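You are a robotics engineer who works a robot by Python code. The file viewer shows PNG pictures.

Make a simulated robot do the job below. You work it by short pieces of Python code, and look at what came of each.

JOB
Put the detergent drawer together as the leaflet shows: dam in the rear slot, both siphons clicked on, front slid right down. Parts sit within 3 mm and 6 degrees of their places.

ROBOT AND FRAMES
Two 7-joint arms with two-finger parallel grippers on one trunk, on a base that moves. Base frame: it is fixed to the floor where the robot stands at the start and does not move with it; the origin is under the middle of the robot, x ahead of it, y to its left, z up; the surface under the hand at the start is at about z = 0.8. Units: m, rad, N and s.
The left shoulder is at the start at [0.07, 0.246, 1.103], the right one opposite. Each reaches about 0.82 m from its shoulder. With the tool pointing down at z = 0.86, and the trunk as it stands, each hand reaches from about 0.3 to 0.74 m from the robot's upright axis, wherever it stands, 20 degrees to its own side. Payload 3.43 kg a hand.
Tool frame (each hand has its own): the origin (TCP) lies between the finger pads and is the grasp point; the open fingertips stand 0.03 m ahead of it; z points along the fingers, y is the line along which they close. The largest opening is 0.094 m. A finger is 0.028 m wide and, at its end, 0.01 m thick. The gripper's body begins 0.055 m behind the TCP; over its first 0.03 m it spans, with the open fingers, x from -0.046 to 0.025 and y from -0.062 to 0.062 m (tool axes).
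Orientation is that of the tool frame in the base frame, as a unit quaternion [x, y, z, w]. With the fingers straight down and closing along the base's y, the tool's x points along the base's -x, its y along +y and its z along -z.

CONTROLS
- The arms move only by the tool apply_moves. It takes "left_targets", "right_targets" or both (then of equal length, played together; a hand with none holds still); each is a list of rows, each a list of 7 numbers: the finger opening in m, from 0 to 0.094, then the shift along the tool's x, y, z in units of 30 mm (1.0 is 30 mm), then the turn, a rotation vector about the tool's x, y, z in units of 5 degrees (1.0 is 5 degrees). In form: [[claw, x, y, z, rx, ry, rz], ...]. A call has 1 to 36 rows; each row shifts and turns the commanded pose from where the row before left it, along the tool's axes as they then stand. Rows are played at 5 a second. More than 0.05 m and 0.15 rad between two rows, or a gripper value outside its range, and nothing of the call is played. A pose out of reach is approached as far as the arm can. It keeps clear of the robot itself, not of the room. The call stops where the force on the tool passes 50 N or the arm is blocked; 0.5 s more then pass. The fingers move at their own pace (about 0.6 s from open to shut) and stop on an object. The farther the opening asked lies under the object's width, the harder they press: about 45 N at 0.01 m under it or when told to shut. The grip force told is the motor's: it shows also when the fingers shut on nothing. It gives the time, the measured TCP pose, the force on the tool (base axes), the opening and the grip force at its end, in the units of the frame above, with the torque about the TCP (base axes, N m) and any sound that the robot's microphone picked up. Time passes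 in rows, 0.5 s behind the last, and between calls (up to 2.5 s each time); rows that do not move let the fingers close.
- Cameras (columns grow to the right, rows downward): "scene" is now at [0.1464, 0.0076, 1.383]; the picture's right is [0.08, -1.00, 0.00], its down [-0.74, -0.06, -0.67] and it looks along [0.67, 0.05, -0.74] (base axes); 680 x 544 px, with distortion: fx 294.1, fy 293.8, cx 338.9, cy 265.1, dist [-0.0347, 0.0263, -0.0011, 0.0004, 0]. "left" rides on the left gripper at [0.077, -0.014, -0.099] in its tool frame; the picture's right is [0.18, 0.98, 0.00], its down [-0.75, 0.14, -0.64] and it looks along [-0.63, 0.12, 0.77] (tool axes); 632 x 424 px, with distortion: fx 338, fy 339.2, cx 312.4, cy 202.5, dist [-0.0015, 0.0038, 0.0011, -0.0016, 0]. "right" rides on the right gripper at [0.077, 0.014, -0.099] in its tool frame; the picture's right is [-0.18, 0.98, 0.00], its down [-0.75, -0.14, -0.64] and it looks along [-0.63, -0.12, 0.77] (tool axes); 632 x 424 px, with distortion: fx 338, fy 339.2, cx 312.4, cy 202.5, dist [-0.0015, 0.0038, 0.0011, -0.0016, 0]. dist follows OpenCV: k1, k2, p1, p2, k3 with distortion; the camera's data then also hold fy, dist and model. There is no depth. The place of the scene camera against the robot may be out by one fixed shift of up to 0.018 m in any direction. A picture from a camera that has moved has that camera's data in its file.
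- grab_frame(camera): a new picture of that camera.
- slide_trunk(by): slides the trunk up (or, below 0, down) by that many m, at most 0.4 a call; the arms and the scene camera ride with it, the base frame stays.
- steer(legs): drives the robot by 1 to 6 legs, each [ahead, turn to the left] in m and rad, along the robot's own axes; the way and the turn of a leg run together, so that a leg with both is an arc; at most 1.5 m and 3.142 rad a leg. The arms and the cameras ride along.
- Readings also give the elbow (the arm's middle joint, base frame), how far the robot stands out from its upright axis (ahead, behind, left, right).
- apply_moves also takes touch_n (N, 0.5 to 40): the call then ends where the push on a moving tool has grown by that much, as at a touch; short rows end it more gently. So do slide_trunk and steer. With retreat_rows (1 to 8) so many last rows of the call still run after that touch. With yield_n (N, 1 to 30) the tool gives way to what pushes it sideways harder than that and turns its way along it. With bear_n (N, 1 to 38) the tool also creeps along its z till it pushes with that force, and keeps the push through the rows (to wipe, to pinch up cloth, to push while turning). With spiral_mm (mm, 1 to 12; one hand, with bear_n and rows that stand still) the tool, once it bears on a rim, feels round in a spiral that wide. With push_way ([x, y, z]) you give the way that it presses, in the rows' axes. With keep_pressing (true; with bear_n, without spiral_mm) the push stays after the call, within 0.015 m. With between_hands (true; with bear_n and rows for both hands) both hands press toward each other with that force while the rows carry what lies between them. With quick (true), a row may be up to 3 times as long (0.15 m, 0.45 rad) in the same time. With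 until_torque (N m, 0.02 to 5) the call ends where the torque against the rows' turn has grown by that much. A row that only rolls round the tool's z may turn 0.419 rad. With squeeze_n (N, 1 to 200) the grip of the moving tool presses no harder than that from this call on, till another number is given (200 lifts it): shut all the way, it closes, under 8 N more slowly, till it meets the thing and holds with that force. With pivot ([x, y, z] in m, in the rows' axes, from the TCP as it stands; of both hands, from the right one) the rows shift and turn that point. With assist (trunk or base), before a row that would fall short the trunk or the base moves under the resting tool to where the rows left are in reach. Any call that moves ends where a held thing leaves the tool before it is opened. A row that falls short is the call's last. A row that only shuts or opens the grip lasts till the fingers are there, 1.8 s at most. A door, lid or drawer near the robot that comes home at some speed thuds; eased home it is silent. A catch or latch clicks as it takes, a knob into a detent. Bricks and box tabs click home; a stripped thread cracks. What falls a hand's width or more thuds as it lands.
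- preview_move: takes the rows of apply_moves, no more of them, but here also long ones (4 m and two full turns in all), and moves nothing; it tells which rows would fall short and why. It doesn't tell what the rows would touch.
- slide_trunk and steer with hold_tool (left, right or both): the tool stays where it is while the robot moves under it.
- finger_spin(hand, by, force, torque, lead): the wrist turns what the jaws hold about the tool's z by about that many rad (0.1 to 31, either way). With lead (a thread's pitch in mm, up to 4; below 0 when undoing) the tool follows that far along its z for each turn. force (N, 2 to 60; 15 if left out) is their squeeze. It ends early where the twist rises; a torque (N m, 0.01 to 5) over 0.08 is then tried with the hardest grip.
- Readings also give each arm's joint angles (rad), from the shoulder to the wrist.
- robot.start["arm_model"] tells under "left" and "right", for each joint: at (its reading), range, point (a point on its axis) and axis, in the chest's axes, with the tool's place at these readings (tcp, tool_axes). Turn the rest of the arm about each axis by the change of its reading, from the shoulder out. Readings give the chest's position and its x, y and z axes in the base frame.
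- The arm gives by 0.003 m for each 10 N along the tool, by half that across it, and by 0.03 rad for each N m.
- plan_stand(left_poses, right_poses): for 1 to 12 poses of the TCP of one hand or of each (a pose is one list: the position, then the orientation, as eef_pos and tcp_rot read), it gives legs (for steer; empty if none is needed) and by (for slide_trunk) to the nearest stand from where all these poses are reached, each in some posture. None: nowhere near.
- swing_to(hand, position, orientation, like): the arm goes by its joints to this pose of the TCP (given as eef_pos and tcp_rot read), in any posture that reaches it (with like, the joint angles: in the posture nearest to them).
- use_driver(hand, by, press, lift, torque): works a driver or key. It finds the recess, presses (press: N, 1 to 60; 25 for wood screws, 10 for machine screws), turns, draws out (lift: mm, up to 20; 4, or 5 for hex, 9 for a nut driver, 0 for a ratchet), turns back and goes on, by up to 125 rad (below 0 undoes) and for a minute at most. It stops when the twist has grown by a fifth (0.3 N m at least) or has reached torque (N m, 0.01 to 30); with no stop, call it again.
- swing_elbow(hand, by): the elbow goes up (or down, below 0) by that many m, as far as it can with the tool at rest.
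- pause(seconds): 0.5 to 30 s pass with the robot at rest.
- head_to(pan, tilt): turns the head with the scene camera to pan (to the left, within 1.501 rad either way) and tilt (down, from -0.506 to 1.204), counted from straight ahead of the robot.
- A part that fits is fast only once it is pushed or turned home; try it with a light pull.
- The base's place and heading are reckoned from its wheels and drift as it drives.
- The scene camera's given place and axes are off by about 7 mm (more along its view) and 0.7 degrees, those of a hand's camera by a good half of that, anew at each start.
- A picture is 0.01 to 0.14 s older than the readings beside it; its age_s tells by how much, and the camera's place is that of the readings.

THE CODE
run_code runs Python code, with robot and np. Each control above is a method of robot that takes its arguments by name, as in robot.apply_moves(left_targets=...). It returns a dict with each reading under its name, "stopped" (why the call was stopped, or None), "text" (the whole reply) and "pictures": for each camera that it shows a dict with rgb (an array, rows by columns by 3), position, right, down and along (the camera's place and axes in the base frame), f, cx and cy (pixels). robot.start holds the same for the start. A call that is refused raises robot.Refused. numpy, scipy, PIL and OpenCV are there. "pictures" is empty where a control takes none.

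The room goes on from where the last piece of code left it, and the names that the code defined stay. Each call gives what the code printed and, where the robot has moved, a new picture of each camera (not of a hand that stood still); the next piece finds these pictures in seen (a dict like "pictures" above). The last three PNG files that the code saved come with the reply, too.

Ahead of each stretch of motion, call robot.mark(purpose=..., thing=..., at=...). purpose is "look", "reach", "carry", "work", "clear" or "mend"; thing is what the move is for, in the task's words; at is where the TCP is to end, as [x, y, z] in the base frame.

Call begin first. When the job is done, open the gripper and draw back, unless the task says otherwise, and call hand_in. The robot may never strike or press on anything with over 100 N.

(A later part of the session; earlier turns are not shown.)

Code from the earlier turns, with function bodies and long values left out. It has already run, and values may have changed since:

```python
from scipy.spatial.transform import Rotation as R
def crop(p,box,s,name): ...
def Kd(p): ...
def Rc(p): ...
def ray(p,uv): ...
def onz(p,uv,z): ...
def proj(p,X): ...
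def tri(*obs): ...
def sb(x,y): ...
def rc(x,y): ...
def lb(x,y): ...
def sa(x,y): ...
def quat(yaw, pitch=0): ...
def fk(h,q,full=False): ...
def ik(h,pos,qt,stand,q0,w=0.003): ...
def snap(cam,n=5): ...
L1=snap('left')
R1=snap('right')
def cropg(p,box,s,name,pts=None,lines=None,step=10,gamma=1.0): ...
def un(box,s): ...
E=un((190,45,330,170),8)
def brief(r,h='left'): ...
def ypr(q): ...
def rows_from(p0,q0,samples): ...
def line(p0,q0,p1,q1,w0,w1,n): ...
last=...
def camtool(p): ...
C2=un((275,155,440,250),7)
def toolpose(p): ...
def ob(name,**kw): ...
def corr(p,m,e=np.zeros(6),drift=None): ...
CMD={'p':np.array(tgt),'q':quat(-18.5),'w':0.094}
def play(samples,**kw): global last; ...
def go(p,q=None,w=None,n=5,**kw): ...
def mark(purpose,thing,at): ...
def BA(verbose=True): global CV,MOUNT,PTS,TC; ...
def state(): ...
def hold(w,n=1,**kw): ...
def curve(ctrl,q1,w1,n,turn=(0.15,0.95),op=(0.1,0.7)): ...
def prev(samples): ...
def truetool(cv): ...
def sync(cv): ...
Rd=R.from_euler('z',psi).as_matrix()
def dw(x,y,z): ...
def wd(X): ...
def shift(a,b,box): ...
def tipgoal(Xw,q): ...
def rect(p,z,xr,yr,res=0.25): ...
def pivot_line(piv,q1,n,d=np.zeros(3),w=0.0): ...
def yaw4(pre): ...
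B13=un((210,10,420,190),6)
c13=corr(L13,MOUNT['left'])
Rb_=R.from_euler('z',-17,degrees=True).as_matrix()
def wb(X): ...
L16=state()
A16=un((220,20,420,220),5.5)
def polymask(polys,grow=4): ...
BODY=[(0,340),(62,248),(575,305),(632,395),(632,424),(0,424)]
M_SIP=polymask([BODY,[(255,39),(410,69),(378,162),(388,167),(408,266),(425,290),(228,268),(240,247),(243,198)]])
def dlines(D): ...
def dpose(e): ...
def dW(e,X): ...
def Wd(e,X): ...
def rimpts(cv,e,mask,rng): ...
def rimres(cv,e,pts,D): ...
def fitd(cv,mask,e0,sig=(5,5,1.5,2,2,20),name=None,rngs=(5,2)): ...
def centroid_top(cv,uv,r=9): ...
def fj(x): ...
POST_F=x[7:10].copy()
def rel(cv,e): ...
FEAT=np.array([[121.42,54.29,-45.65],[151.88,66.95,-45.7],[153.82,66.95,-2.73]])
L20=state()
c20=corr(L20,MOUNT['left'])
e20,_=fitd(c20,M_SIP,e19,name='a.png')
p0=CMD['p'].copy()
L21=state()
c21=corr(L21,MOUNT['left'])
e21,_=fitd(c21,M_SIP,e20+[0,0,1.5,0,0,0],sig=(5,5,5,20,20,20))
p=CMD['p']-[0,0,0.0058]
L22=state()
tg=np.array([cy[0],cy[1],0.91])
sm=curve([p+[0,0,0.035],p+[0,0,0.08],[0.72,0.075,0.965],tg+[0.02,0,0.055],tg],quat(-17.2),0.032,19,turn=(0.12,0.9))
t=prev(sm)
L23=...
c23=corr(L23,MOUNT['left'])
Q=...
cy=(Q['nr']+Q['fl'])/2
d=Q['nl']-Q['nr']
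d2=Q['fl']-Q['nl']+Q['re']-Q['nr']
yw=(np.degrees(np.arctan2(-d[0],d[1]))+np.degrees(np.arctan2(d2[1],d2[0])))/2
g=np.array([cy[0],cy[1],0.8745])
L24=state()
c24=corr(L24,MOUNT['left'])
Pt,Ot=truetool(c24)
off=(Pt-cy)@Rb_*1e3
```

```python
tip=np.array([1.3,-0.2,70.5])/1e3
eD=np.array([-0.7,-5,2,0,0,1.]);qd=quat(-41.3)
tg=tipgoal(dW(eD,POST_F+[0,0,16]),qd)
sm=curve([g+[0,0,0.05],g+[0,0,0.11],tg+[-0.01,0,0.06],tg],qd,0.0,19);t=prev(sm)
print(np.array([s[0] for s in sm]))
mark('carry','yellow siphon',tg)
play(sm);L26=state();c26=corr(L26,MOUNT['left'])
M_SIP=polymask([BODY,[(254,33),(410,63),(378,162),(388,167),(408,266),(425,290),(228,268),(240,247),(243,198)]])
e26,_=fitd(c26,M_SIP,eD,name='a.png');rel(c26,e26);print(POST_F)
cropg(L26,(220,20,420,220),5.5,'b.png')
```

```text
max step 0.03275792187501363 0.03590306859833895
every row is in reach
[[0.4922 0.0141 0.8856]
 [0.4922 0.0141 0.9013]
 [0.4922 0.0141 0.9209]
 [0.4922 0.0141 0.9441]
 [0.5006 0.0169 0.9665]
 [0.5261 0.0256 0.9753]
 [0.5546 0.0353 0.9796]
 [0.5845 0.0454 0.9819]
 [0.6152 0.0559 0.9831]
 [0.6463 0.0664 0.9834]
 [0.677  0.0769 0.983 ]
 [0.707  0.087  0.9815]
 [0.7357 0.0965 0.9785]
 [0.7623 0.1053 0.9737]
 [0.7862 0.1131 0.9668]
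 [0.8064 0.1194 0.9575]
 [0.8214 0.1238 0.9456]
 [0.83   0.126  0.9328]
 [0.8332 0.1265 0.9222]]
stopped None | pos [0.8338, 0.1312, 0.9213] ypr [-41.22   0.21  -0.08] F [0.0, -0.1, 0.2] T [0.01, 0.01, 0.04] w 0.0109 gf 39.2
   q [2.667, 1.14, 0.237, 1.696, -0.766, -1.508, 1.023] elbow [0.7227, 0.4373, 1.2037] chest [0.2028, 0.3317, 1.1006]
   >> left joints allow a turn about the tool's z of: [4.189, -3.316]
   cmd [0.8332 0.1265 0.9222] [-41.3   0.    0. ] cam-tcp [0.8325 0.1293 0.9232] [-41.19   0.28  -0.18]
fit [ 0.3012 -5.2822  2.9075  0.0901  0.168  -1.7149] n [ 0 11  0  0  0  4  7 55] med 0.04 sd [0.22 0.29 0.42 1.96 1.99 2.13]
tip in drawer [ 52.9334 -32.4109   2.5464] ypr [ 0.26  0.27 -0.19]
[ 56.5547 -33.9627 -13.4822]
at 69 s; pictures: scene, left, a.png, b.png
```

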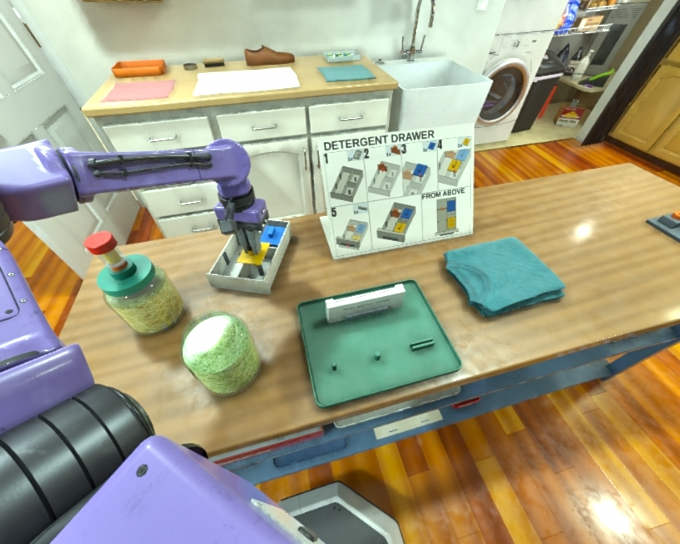

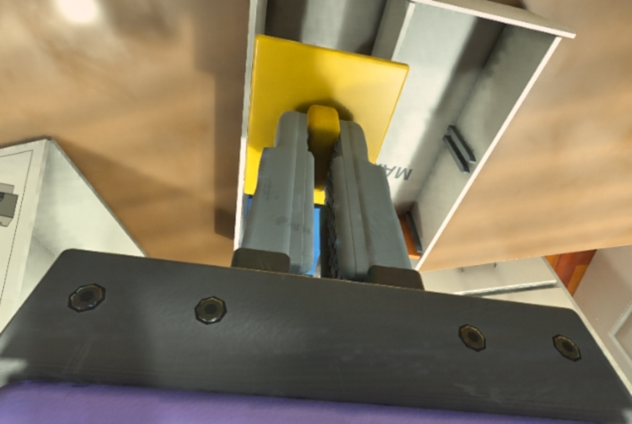

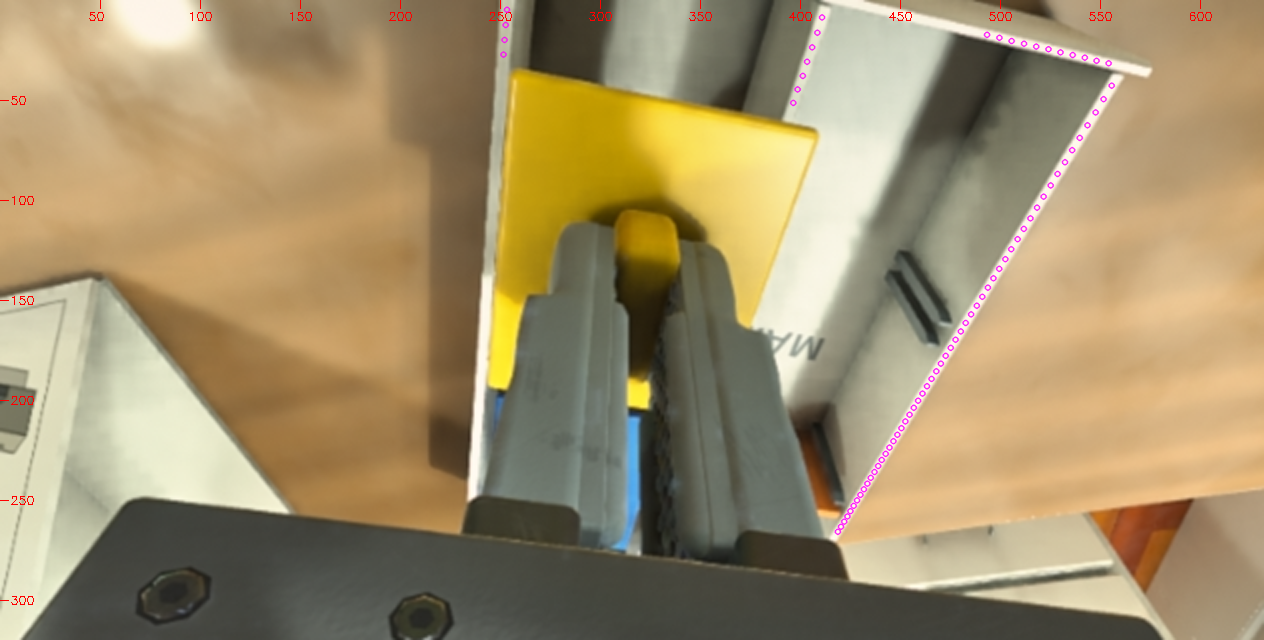

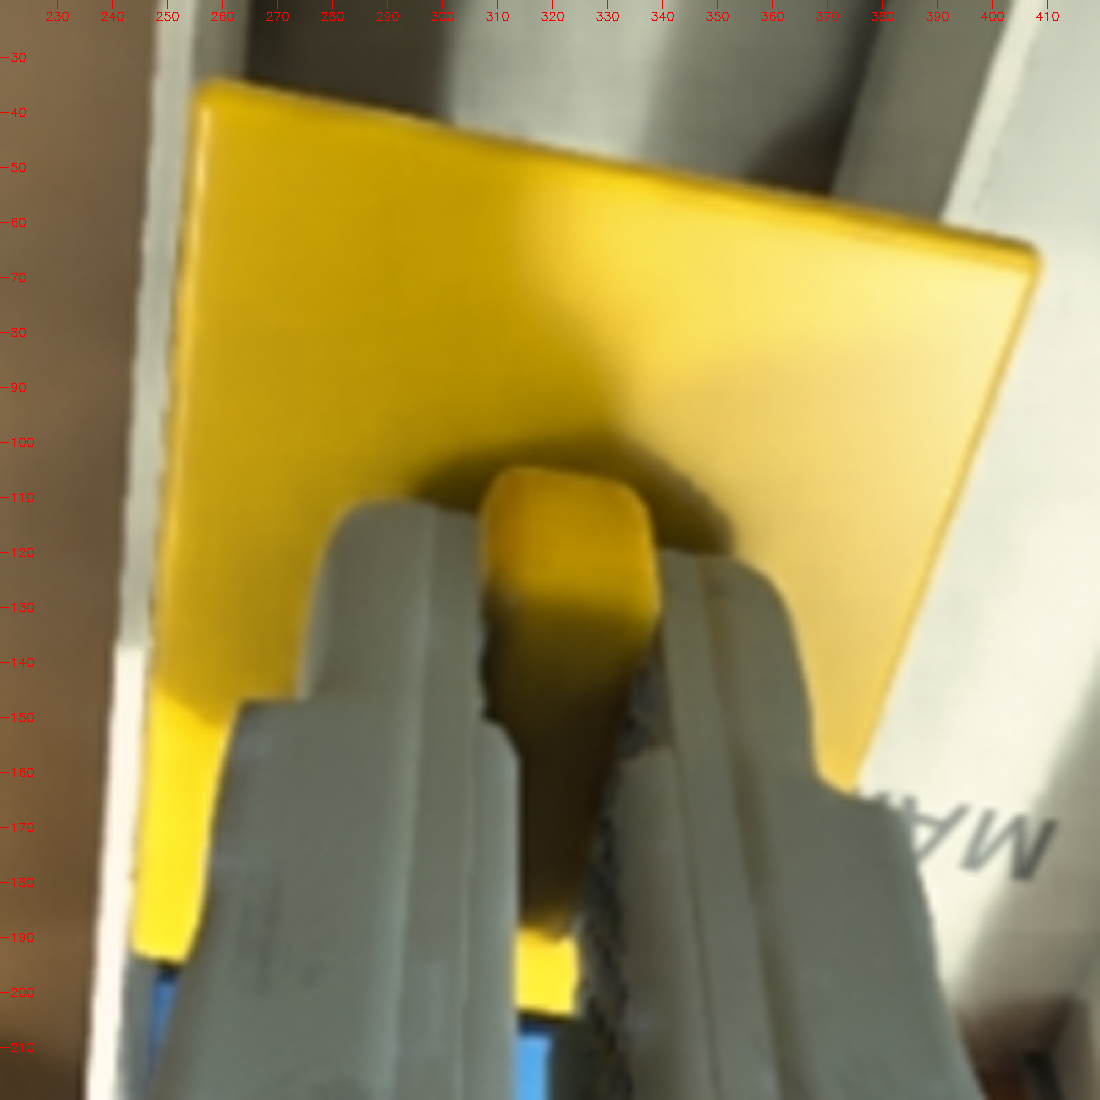

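```python
PB={'nr':A16(190,128),'nl':A16(1045,298),'fr':A16(128,980),'l edge':A16(864,780),'r edge':A16(150,700),'far':A16(545,1035),'near lo':A16(600,186),'tab near':A16(570,501)}
PY={'nr':A16(195,94),'nl':A16(1043,263),'fr':A16(131,957),'l edge':A16(858,780),'r edge':A16(150,700),'far':A16(545,1012),'near lo':A16(600,153),'tab near':A16(570,467)}
print({k:(onz(TC,uv,.0322)*1e3).round(2).tolist()[:2] for k,uv in PB.items()},onz(TC,A16(540,973),.0322-.0175)*1e3,onz(TC,A16(511,628),.0322-.0172)*1e3)
for z in (.0327,.0333,.034): print(z,{k:(onz(TC,uv,z)*1e3).round(2).tolist()[:2] for k,uv in PY.items()},onz(TC,A16(545,940),z-.0175)*1e3,onz(TC,A16(515,596),z-.0172)*1e3)
cropg(L26,(370,0,600,280),4,'a.png',pts=proj(c26,dW(e26,FEAT)))
```

```text
{'nr': [35.03, -28.96], 'nl': [35.28, 28.32], 'fr': [-36.18, -28.76], 'l edge': [-3.91, 28.23], 'r edge': [-7.43, -28.73], 'far': [-35.49, 8.45], 'near lo': [36.56, -2.64], 'tab near': [14.96, -0.02]} [-14.5137   3.5517  14.7   ] [13.4012 -4.0424 15.    ]
0.0327 {'nr': [36.95, -28.86], 'nl': [37.29, 27.5], 'fr': [-33.95, -28.71], 'l edge': [-4.3, 27.93], 'r edge': [-7.75, -28.78], 'far': [-33.25, 8.0], 'near lo': [38.39, -3.03], 'tab near': [17.27, -0.5]} [-11.7352   3.3736  15.2   ] [15.4589 -4.1736 15.5   ]
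0.0333 {'nr': [36.78, -28.93], 'nl': [37.13, 27.71], 'fr': [-34.46, -28.78], 'l edge': [-4.67, 28.13], 'r edge': [-8.13, -28.85], 'far': [-33.75, 8.11], 'near lo': [38.23, -2.97], 'tab near': [17.01, -0.43]} [-12.1982   3.4759  15.8   ] [15.1466 -4.113  16.1   ]
0.034 {'nr': [36.59, -29.0], 'nl': [36.93, 27.94], 'fr': [-35.05, -28.85], 'l edge': [-5.09, 28.37], 'r edge': [-8.57, -28.92], 'far': [-34.33, 8.24], 'near lo': [38.05, -2.9], 'tab near': [16.7, -0.35]} [-12.7383   3.5953  16.5   ] [14.7823 -4.0423 16.8   ]
at 69 s; pictures: a.png
```

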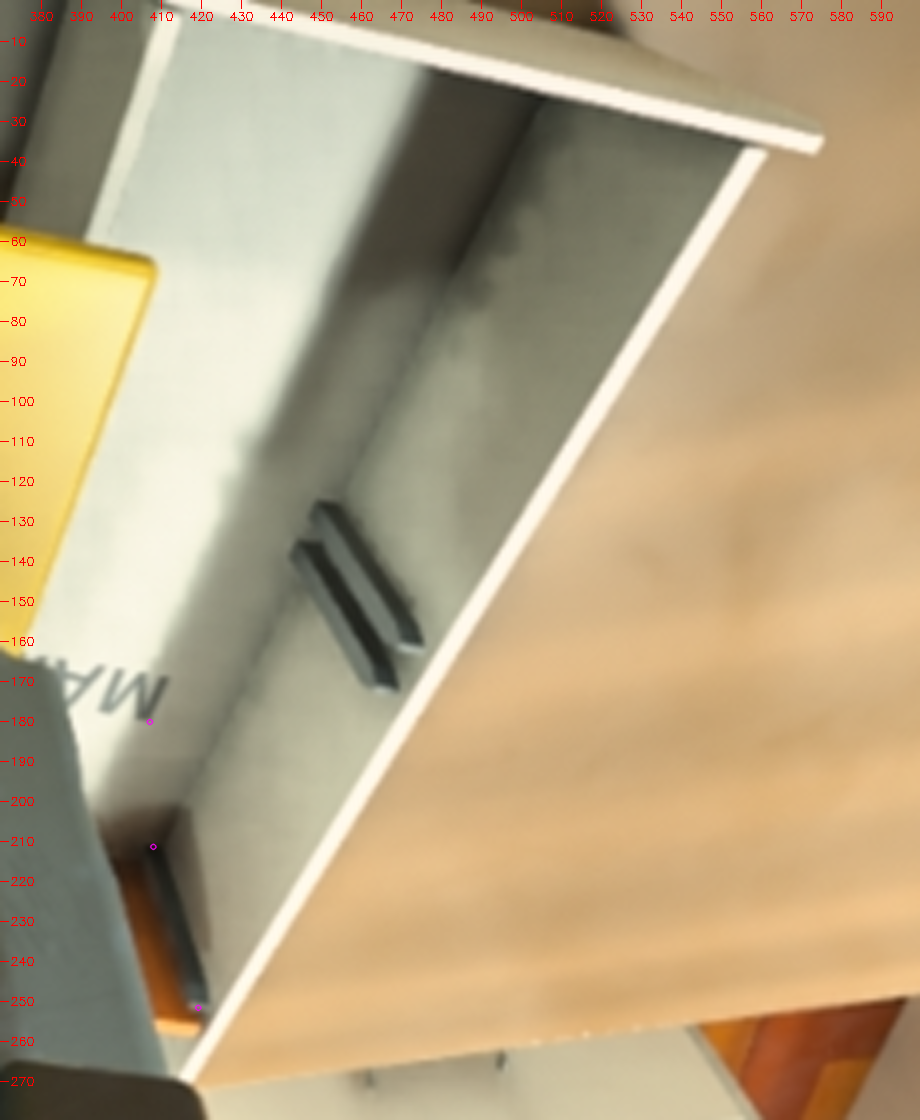

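```python
tip=np.array([1.1,-0.1,70.5])/1e3;POST_F[1]=-33.8
sync(c26)
d=(POST_F+[0,0,3.5]-rel(c26,e26))*[0.9,0.9,1]
tg=CMD['p']+Rd@d/1e3
mark('carry','yellow siphon',tg)
go(tg,None,0.0,3,touch_n=4);L27=state();c27=corr(L27,MOUNT['left'])
e27,_=fitd(c27,M_SIP,e26);rel(c27,e27);print(POST_F)
```

```text
sync [0.8325 0.1293 0.9232] [-41.19   0.28  -0.18]
tip in drawer [ 53.1329 -32.31     2.5451] ypr [ 0.26  0.27 -0.19]
stopped None | pos [0.8339, 0.1261, 0.91] ypr [-41.22   0.21  -0.08] F [-0.4, 0.0, -0.6] T [-0.04, -0.01, 0.0] w 0.0109 gf 39.8
   q [2.613, 1.126, 0.258, 1.681, -0.778, -1.468, 1.007] elbow [0.7243, 0.4274, 1.2001] chest [0.2029, 0.3317, 1.1005]
   >> left joints allow a turn about the tool's z of: [4.189, -3.316]
   cmd [0.8339 0.1263 0.9106] [-41.19   0.28  -0.18] cam-tcp [0.8339 0.1254 0.9113] [-41.08   0.13  -0.22]
fit [ 0.4567 -5.2149  1.6327 -0.0164 -0.021   1.6185] n [ 0  8  0  0  0  3  7 55] med 0.035 sd [0.25 0.32 0.43 1.96 2.   2.23]
tip in drawer [ 56.6955 -34.2016  -8.0815] ypr [ 0.18  0.13 -0.22]
[ 56.5547 -33.8    -13.4822]
at 70 s; pictures: scene, left
```

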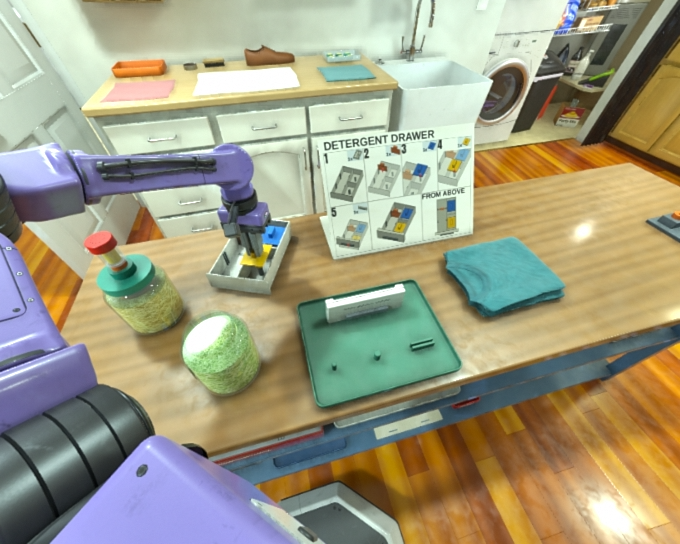

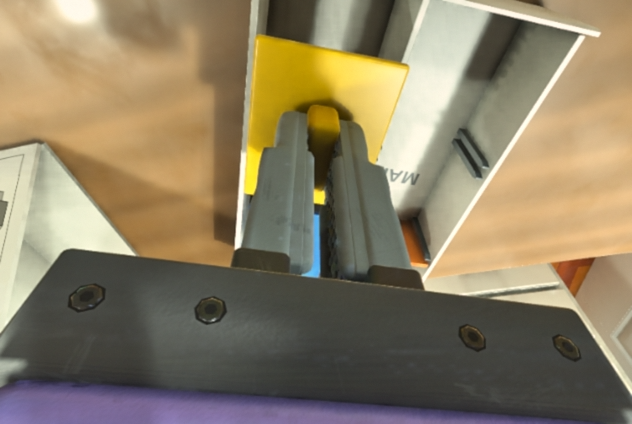

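```python
sync(c27)
mark('work','yellow siphon',CMD['p']-[0,0,0.036])
hold(0.0,3,bear_n=16,spiral_mm=3);L28=state();c28=corr(L28,MOUNT['left'])
e28,_=fitd(c28,M_SIP,e27,name='a.png');rel(c28,e28)
```

```text
sync [0.8339 0.1254 0.9113] [-41.08   0.13  -0.22]
stopped stopped in row 3 (left hand): it sank and bears again, or is held from two sides; the commanded pose is now the measured one | pos [0.8354, 0.1251, 0.8777] ypr [-41.22   0.34   0.24] F [-1.7, 1.6, 6.5] T [-0.11, -0.07, 0.03] w 0.0108 gf 39.6
   q [2.51, 1.1, 0.262, 1.662, -0.819, -1.356, 0.965] elbow [0.7254, 0.4152, 1.1939] chest [0.2025, 0.3323, 1.1022]
   >> left_mean force: [0.59, 0.33, 4.93]
   >> left joints allow a turn about the tool's z of: [4.014, -3.316]
   >> the left tool went since the first touch: [0.0013, -0.0016, -0.0292]
   >> heard: snap
   >> stopped in row 3 (left hand): it sank and bears again, or is held from two sides; the commanded pose is now the measured one
   cmd [0.8339 0.1254 0.9113] [-41.08   0.13  -0.22] cam-tcp [0.8355 0.1247 0.8766] [-41.18   0.32   0.29]
fit [ 2.1133 -4.6565  2.2936  0.3764  0.5859  1.8563] n [ 0 15  0  0  0 38  8 40] med 0.047 sd [0.17 0.13 0.17 1.96 1.82 1.97]
tip in drawer [ 56.479  -33.6855 -43.394 ] ypr [0.06 0.29 0.26]
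at 74 s; pictures: scene, left, a.png
```

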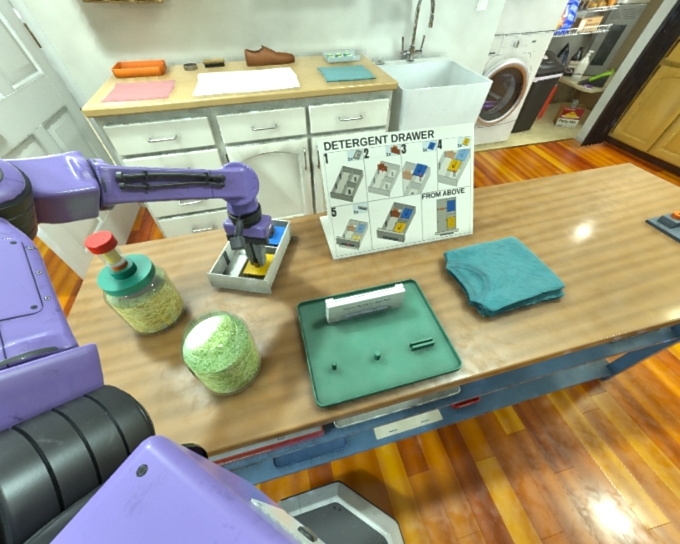

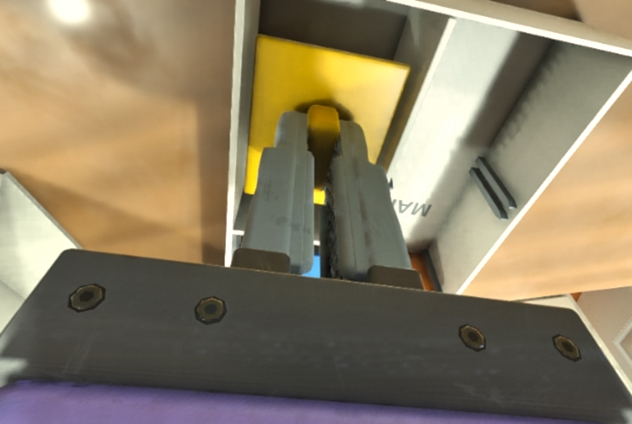

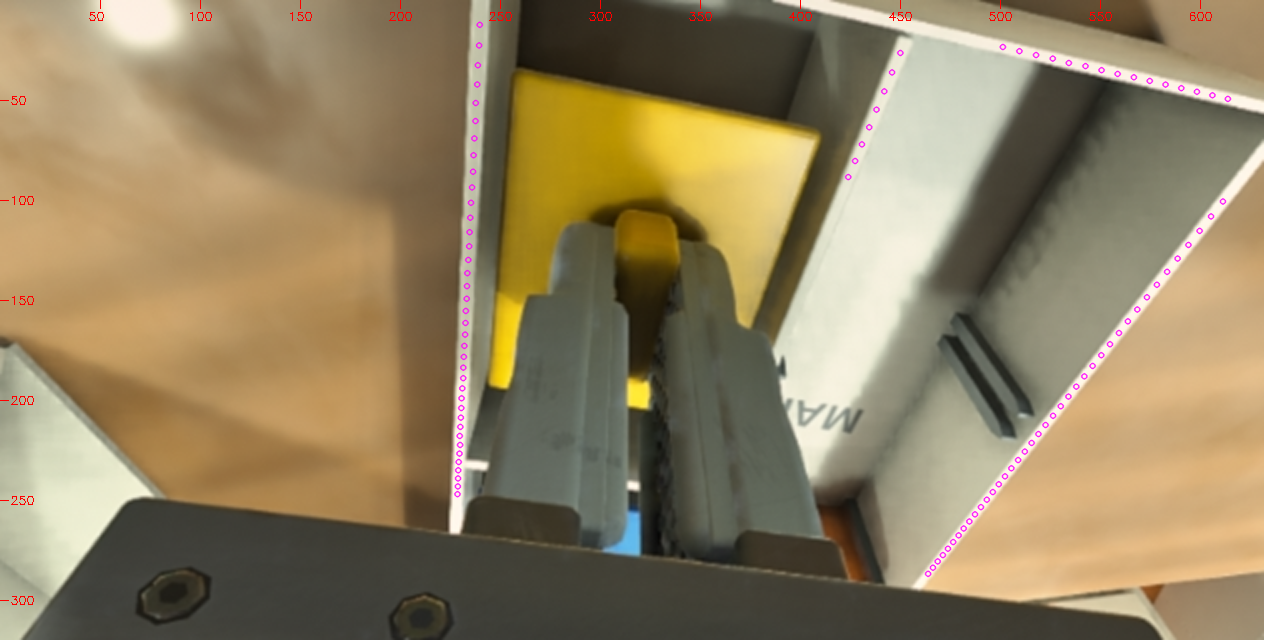

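```python
sync(c28);p0=CMD['p'].copy()
mark('work','yellow siphon',p0+[0,0,0.006])
go(p0+[-0.0004,0.0004,0.0065],None,0.0,3);L29=state();c29=corr(L29,MOUNT['left'])
e29,_=fitd(c29,M_SIP,e28+[0,0,1.5,0,0,0],sig=(5,5,5,20,20,20));rel(c29,e29)
cropg(L1,(185,45,330,175),8,'a.png',gamma=3)
cropg(R1,(515,20,632,150),8,'b.png',gamma=2)
cropg(L16,(0,165,120,275),9,'c.png')
```

```text
sync [0.8355 0.1247 0.8766] [-41.18   0.32   0.29]
stopped None | pos [0.8353, 0.1258, 0.8801] ypr [-40.96   0.76   0.08] F [0.8, 0.1, -3.8] T [0.03, 0.17, -0.02] w 0.0108 gf 39.6
   q [2.525, 1.101, 0.255, 1.665, -0.806, -1.368, 0.967] elbow [0.7275, 0.4155, 1.1949] chest [0.2036, 0.3325, 1.1012]
   >> left joints allow a turn about the tool's z of: [4.189, -3.316]
   cmd [0.8351 0.1251 0.8831] [-41.18   0.32   0.29] cam-tcp [0.8352 0.1249 0.8809] [-41.03   0.64   0.13]
fit [ 1.6574 -4.5888  5.7281  0.3142 10.5226  5.2101] n [ 0 15  0  0  0 38  8 40] med 0.022 sd [0.17 0.19 0.36 6.   3.48 2.52]
tip in drawer [ 56.5012 -33.7872 -43.1345] ypr [0.02 0.03 0.11]
at 75 s; pictures: scene, left, a.png, b.png, c.png
```

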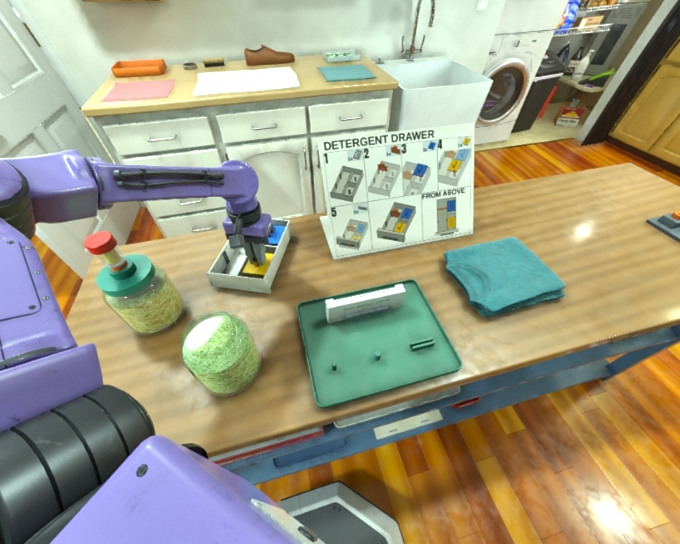

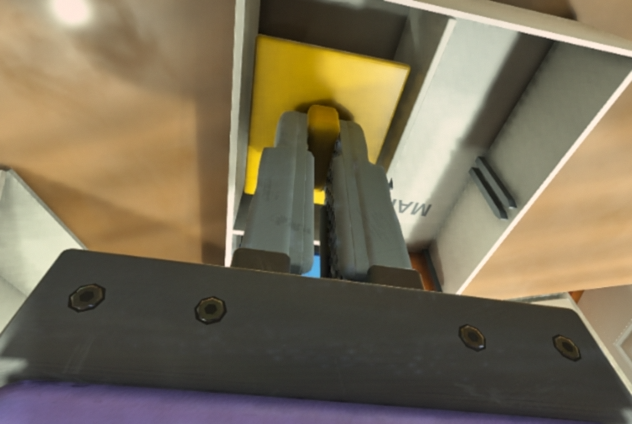

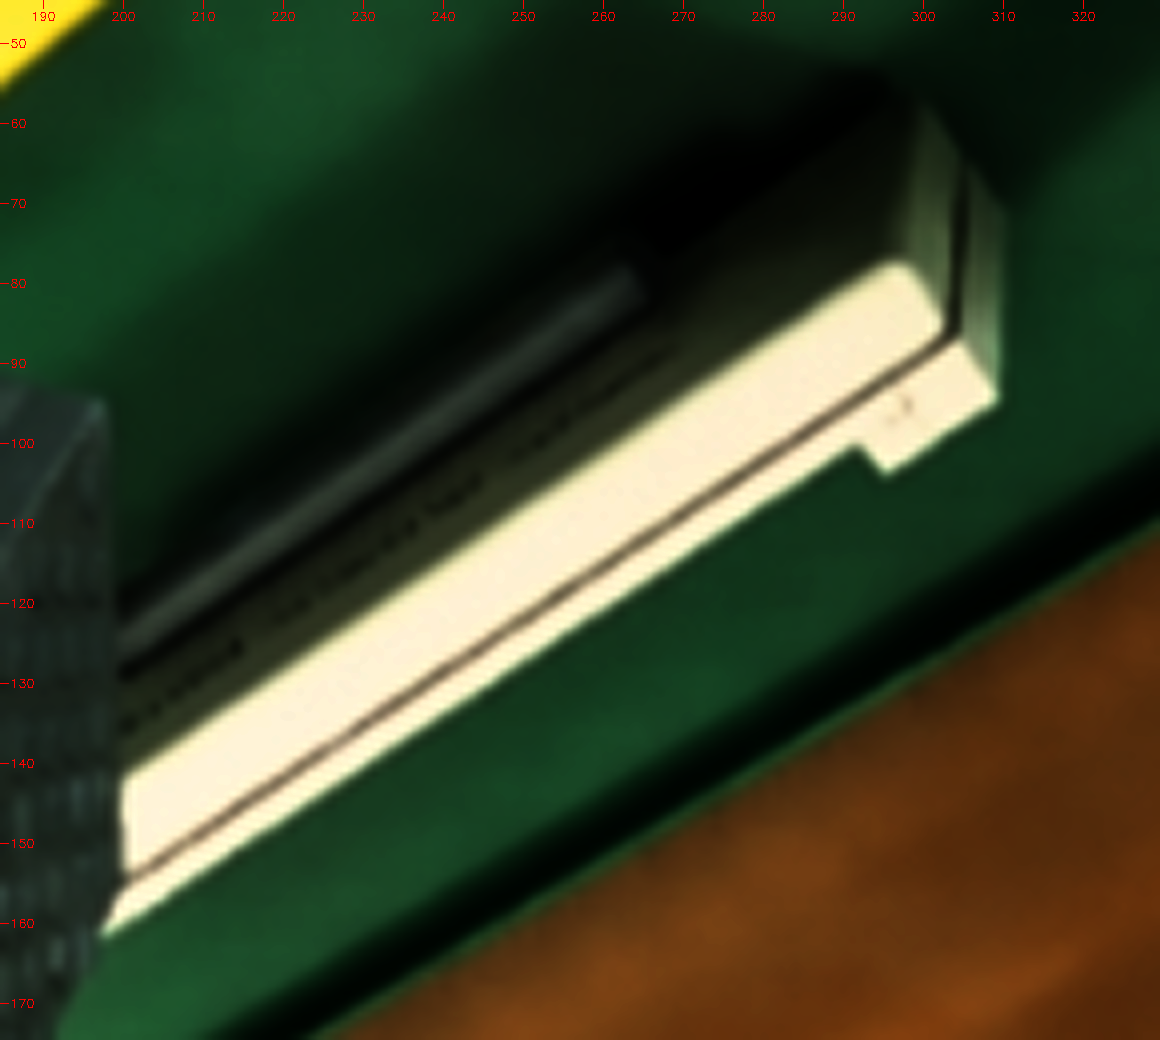

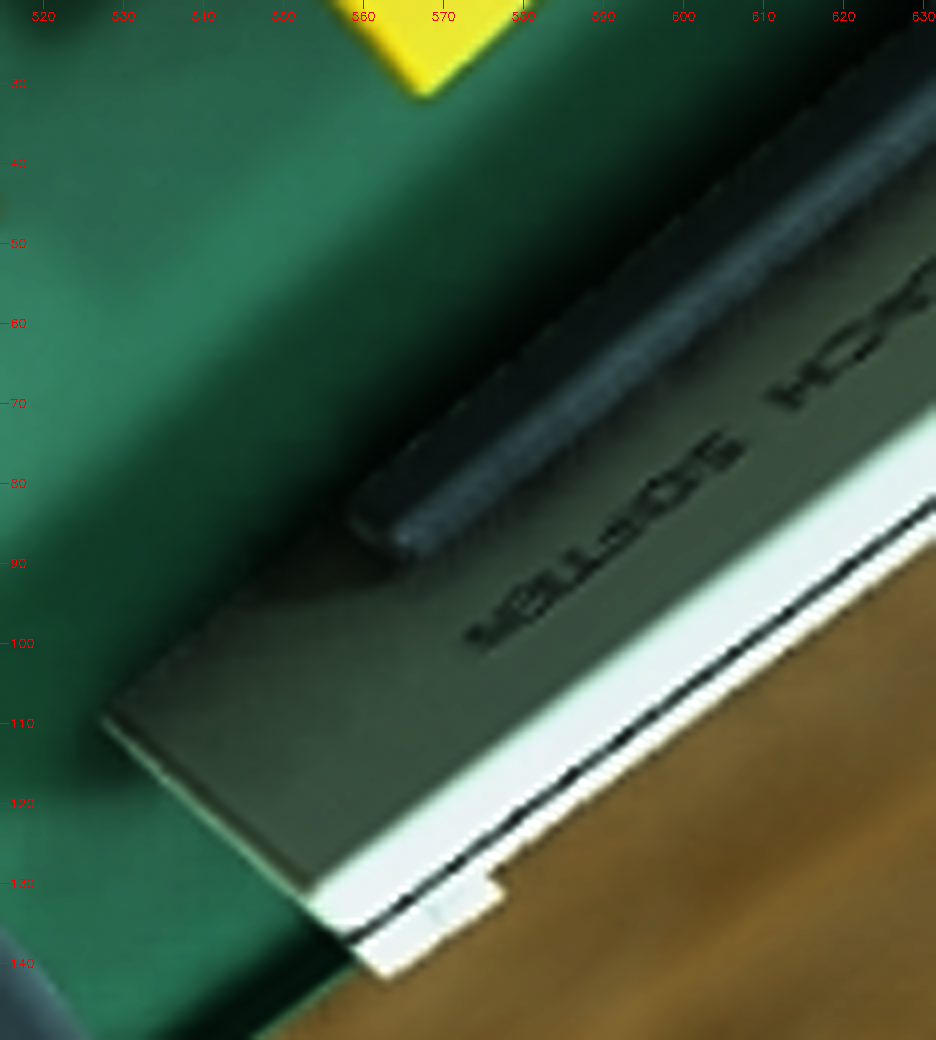

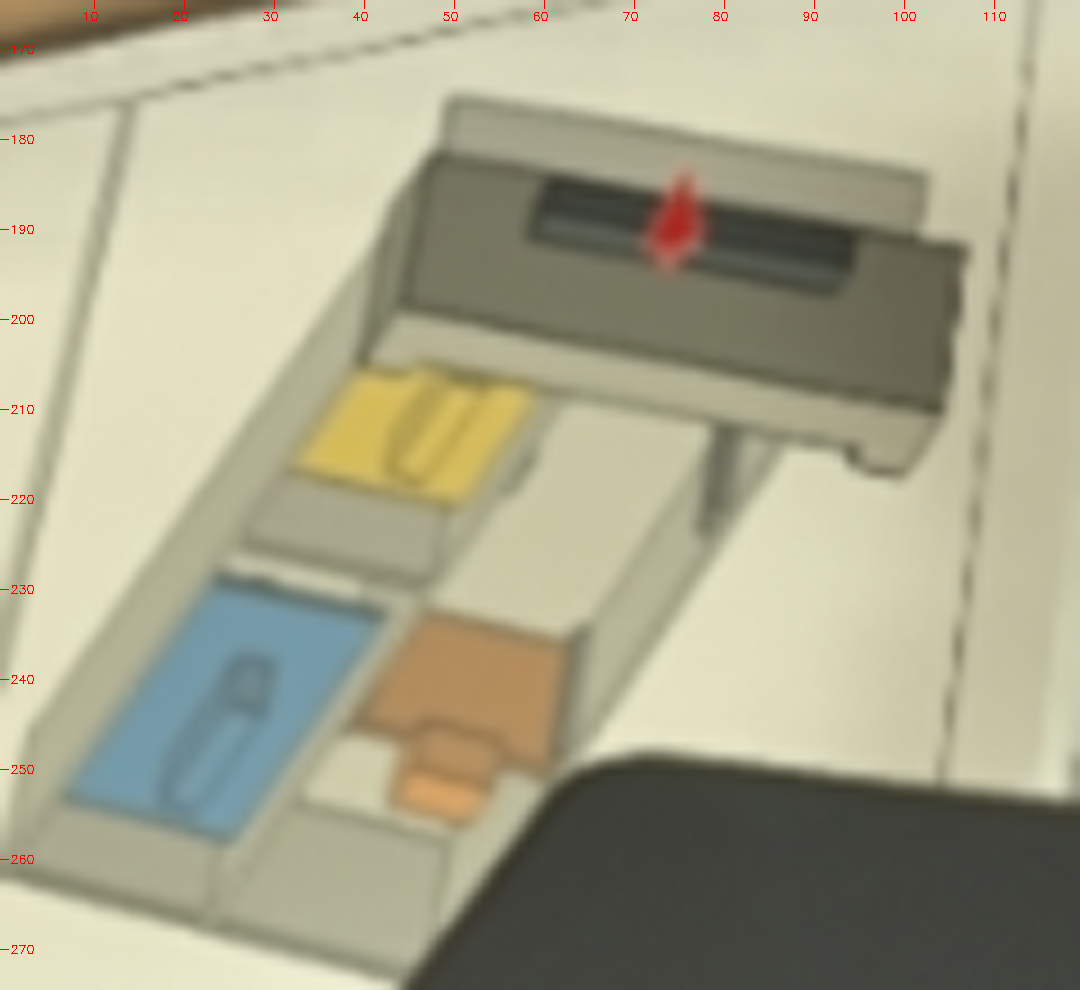

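```python
zt=0.8665
FP={k:onz(CV['L1'],E(*a),zt) for k,a in {'front l':(864,252),'seam l':(912,333),'rear l':(962,402),'hook l':(847,480),'strip l':(818,447),'strip far':(60,937),'front far':(85,772),'seam far':(85,880),'dot':(866,405)}.items()}
FP.update({k:onz(CV['L2'],C2(*a),zt) for k,a in {'front r':(92,370),'seam r':(82,441),'rear r':(72,501),'hook r':(208,522),'strip r':(213,490),'dot r':(154,475)}.items()})
d=FP['rear l']-FP['rear r'];ywf=np.degrees(np.arctan2(-d[0],d[1]));cf=(FP['seam l']+FP['seam r'])/2;print(ywf,cf,np.linalg.norm(d))
Rf=R.from_euler('z',ywf,degrees=True).as_matrix()
def wf(X): return (np.array(X)-cf)@Rf*1e3
def fw(*X): return cf+Rf@np.array(X)/1e3
for k in FP: print(k,wf(FP[k]).round(1))
def onx(p,uv,x):
    o,v=ray(p,uv);o=wf(o);v=v@Rf;return o+v*(x-o[0])/v[0]
print('bottom',onx(CV['L2'],C2(122,90),-11.5),onx(c13,un((0,150,290,290),4)(130,76),-11.5),onx(c23,(158,196),-11.5),onx(CV['L3'],(292,208),-11.5),onx(CV['L1'],E(700,205),-11.5))
p=CMD['p']-[0,0,0.0058]
keep=dict(CMD);CMD['p']=p;CMD['w']=0.022
tg=fw(65,65,75)
sm=curve([p+[0,0,0.035],p+[0,0,0.085],tg+[0.03,0.02,0.02],tg],quat(ywf-90),0.045,14,turn=(0.18,0.97))
CMD.update(keep)
t=prev(sm+[(fw(-4,0,45),quat(ywf-90),0.03),(fw(-4,0,18),quat(ywf-90),0.03),(fw(-4,0,100),quat(ywf-90),0.0),(dw(-6,0,110),quat(-131.3),0.),(dw(-6,0,30),quat(-131.3),0.)])
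print(tg)
```

```text
-17.541597924903684 [ 0.5979 -0.0281  0.8665] 0.1762355329032974
front l [-10.6  88.7   0. ]
seam l [ 0.1 88.   0. ]
rear l [10.2 88.3  0. ]
hook l [10.6 71.3  0. ]
strip l [ 5.3 70.8  0. ]
strip far [  5.  -55.6   0. ]
front far [-11.3 -34.2   0. ]
seam far [  0.4 -46.2   0. ]
dot [ 4.3 78.6  0. ]
front r [-11.8 -88.3   0. ]
seam r [ -0.1 -88.    0. ]
rear r [ 10.2 -88.    0. ]
hook r [ 10.8 -70.7   0. ]
strip r [  5.2 -71.    0. ]
dot r [  3.9 -78.5   0. ]
bottom [-11.5    -87.6732 -58.8792] [-11.5    -87.0706 -59.8663] [-11.5    -85.9949 -58.909 ] [-11.5    -87.7328 -58.1888] [-11.5     59.9994 -59.1375]
max step 0.3124055830971813 0.4146623412230843
every row is in reach
[0.6795 0.0143 0.9415]
at 75 s; pictures: scene
```

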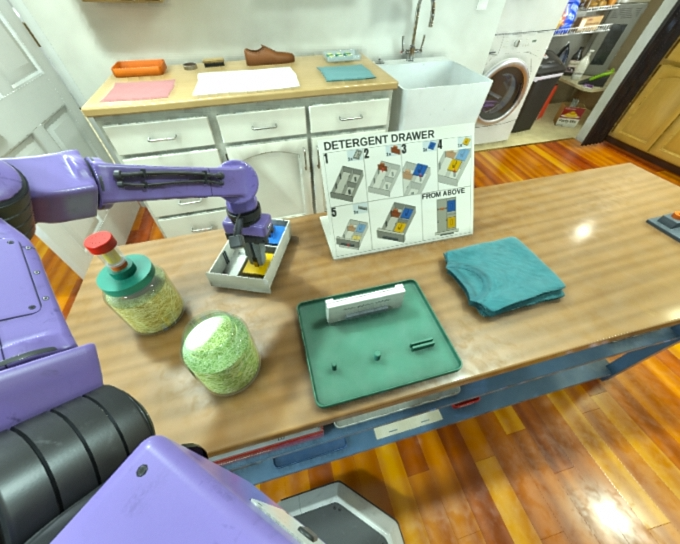

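```python
p=CMD['p']-[0,0,0.0058]
mark('clear','yellow siphon',p+[0,0,0.06])
play([(p+[0,0,0.002],CMD['q'],0.),(p,CMD['q'],0.),(p,CMD['q'],0.022)]);L30=state()
tg=fw(100,50,100)
sm=curve([p+[0,0,0.035],p+[0,0,0.095],tg],quat(ywf-90),0.032,14,turn=(0.2,1.0),op=(0.2,0.7))
t=prev(sm)
if 'every row is in reach' in t and last['stopped'] is None:
    mark('reach','front',fw(-3,0,45))
    play(sm);L31=state();c31=corr(L31,MOUNT['left'])
    cropg(L31,(90,0,270,260),4.5,'a.png')
```

```text
stopped None | pos [0.8353, 0.1253, 0.8746] ypr [-41.22   0.34   0.24] F [-0.2, 0.1, 0.4] T [0.01, 0.03, -0.06] w 0.0221 gf 0.0
   q [2.508, 1.098, 0.255, 1.663, -0.819, -1.347, 0.962] elbow [0.729, 0.4123, 1.1959] chest [0.2032, 0.3326, 1.1013]
   >> left joints allow a turn about the tool's z of: [4.014, -3.316]
   cmd [0.8351 0.1251 0.8773] [-41.18   0.32   0.29] cam-tcp [0.8361 0.1252 0.8753] [-41.13   0.42   0.32]
max step 0.024342173753550137 0.13633698300820132
every row is in reach
stopped None | pos [0.7088, -0.0105, 0.9653] ypr [-107.57    0.04   -0.25] F [-0.2, 0.6, 0.1] T [-0.04, 0.0, -0.01] w 0.0317 gf 0.1
   q [2.302, 0.773, 0.721, 1.616, -0.607, -1.543, 0.206] elbow [0.7012, 0.3153, 1.2333] chest [0.2037, 0.3309, 1.1007]
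   >> left joints allow a turn about the tool's z of: [3.491, -3.84]
   cmd [ 0.7083 -0.0106  0.9665] [-107.54    0.      0.  ] cam-tcp [ 0.7061 -0.0106  0.9657] [-107.53   -0.05   -0.25]
at 79 s; pictures: scene, left, a.png
```

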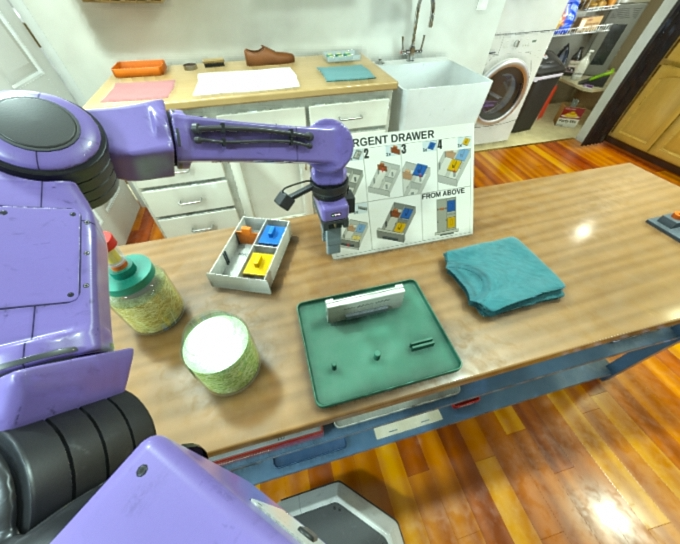

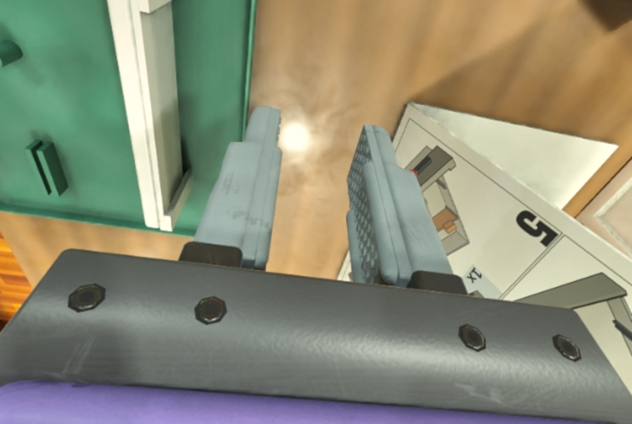

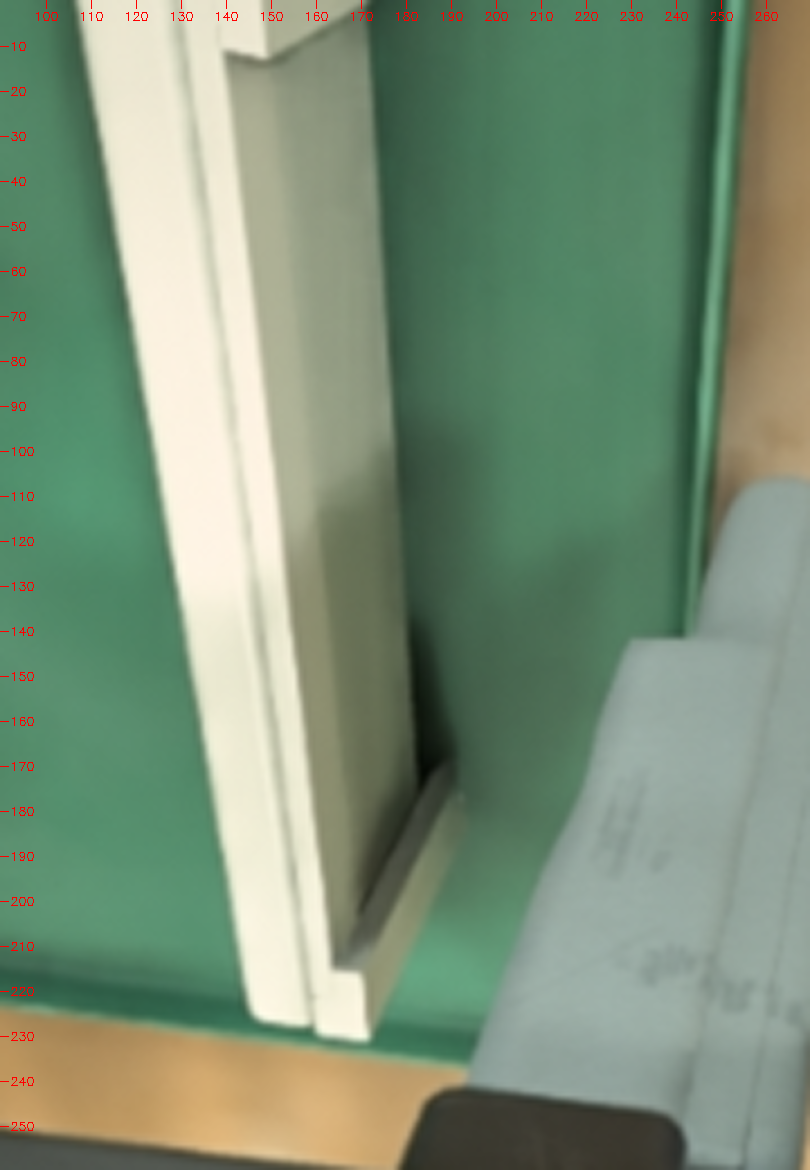

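```python
A31=un((90,0,270,260),4.5)
for z in (0.8665,0.868):
  print(z,{k:wf(onz(c31,A31(*a),z)).round(1).tolist()[:2] for k,a in {'strip l':(224,48),'hook l':(268,59),'strip r':(333,968),'hook r':(363,972),'rear r':(369,1041),'front r':(252,1020),'seam r':(314,1027),'front top':(77,3),'seam top':(178,3)}.items()})
print('strip bottom',onx(c31,A31(318,520),5.2-1),onx(c31,A31(338,750),5.2-1),'strip top',onx(c31,A31(282,520),5.2-1),'bottom',onx(c31,A31(392,400),-1),onx(c31,A31(416,750),-1))
cropg(L31,(140,150,205,240),12,'a.png',gamma=0.8)
cropg(L16,(300,0,345,50),14,'b.png');cropg(L16,(530,25,585,85),14,'c.png')
```

```text
0.8665 {'strip l': [3.0, 68.6], 'hook l': [7.7, 68.5], 'strip r': [2.3, -73.9], 'hook r': [7.3, -73.9], 'rear r': [7.1, -91.0], 'front r': [-12.9, -89.6], 'seam r': [-2.3, -89.3], 'front top': [-12.3, 70.1], 'seam top': [-1.4, 72.3]}
0.868 {'strip l': [3.6, 69.1], 'hook l': [8.3, 68.9], 'strip r': [2.9, -72.4], 'hook r': [7.9, -72.4], 'rear r': [7.7, -89.3], 'front r': [-12.2, -87.9], 'seam r': [-1.6, -87.6], 'front top': [-11.6, 70.5], 'seam top': [-0.7, 72.7]}
strip bottom [ 4.2     6.2413 -9.1332] [  4.2    -32.8483  -7.3965] strip top [ 4.2    12.2652  3.0469] bottom [ -1.       2.629  -59.4292] [ -1.     -69.9856 -59.4539]
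at 79 s; pictures: a.png, b.png, c.png
```

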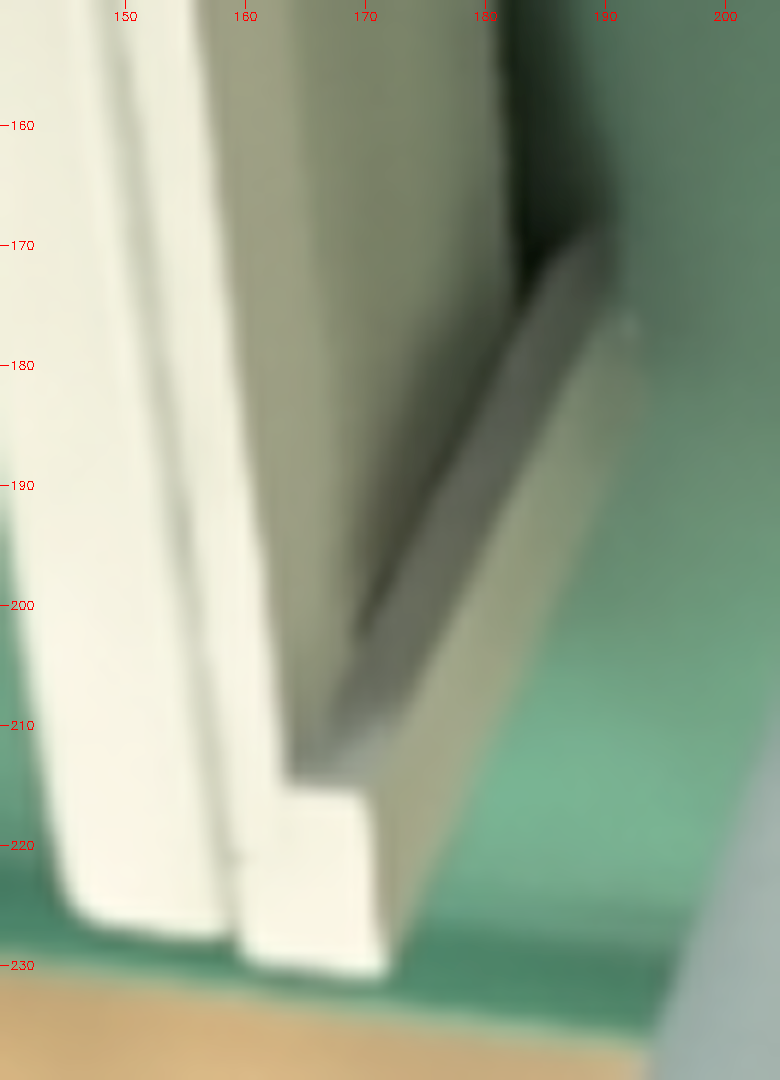

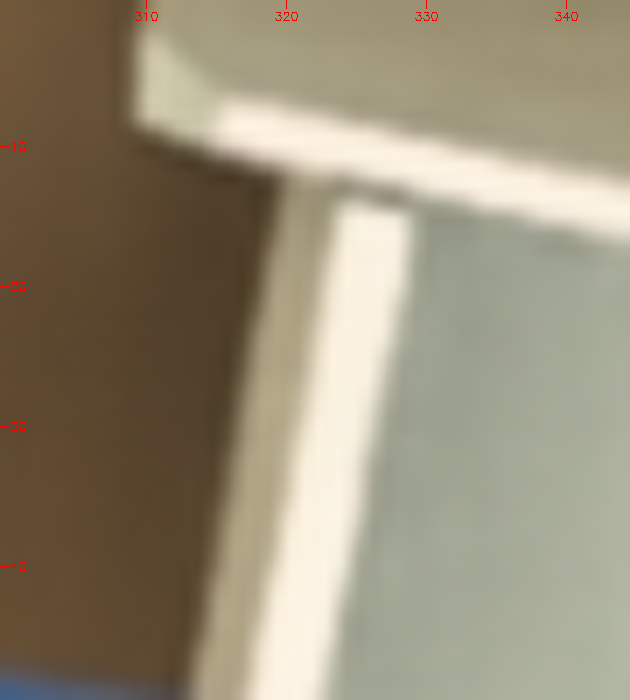

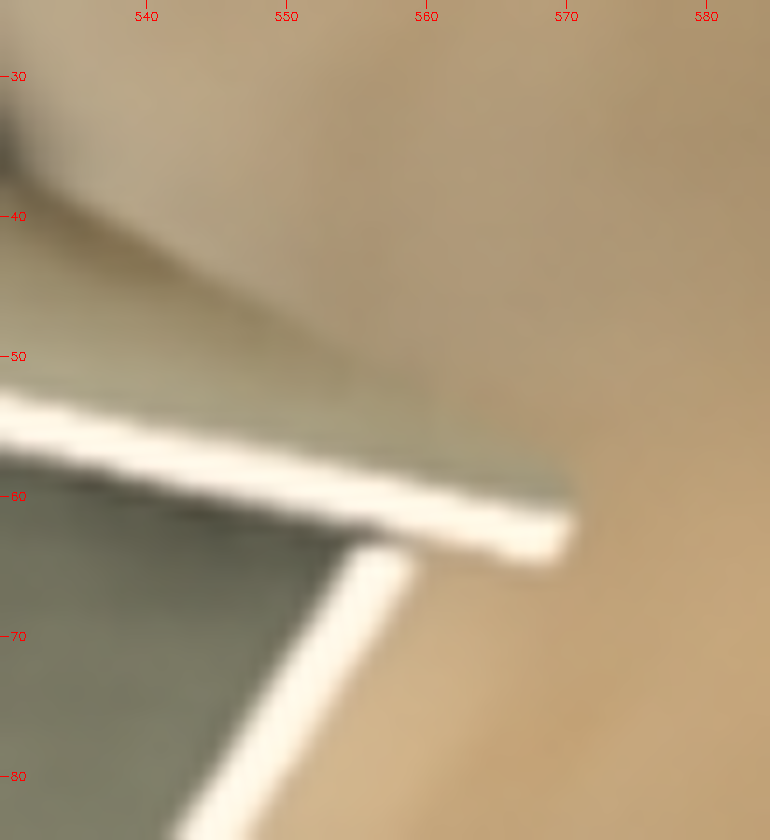

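```python
tg=fw(-3.5,0,58)
sm=curve([fw(10,8,90),tg],quat(ywf-90),0.048,7);t=prev(sm)
mark('reach','front',fw(-3.5,0,21))
play(sm);L32=state();c32=corr(L32,MOUNT['left'])
cropg(L32,(240,130,400,285),7,'a.png');cropg(L32,(230,0,410,140),7,'b.png')
```

```text
max step 0.023781500498975962 2.220449572375318e-16
every row is in reach
stopped None | pos [0.5934, -0.0261, 0.9236] ypr [-107.57    0.14   -0.18] F [-0.1, 0.7, -0.3] T [0.02, -0.03, 0.0] w 0.0487 gf 0.0
   q [2.258, 0.593, 0.752, 1.798, -0.682, -1.332, 0.424] elbow [0.6795, 0.2728, 1.2452] chest [0.2038, 0.331, 1.1007]
   >> left joints allow a turn about the tool's z of: [3.84, -3.491]
   cmd [ 0.5946 -0.027   0.9245] [-107.54    0.      0.  ] cam-tcp [ 0.5939 -0.0253  0.9232] [-107.54    0.25   -0.09]
at 81 s; pictures: scene, left, a.png, b.png
```

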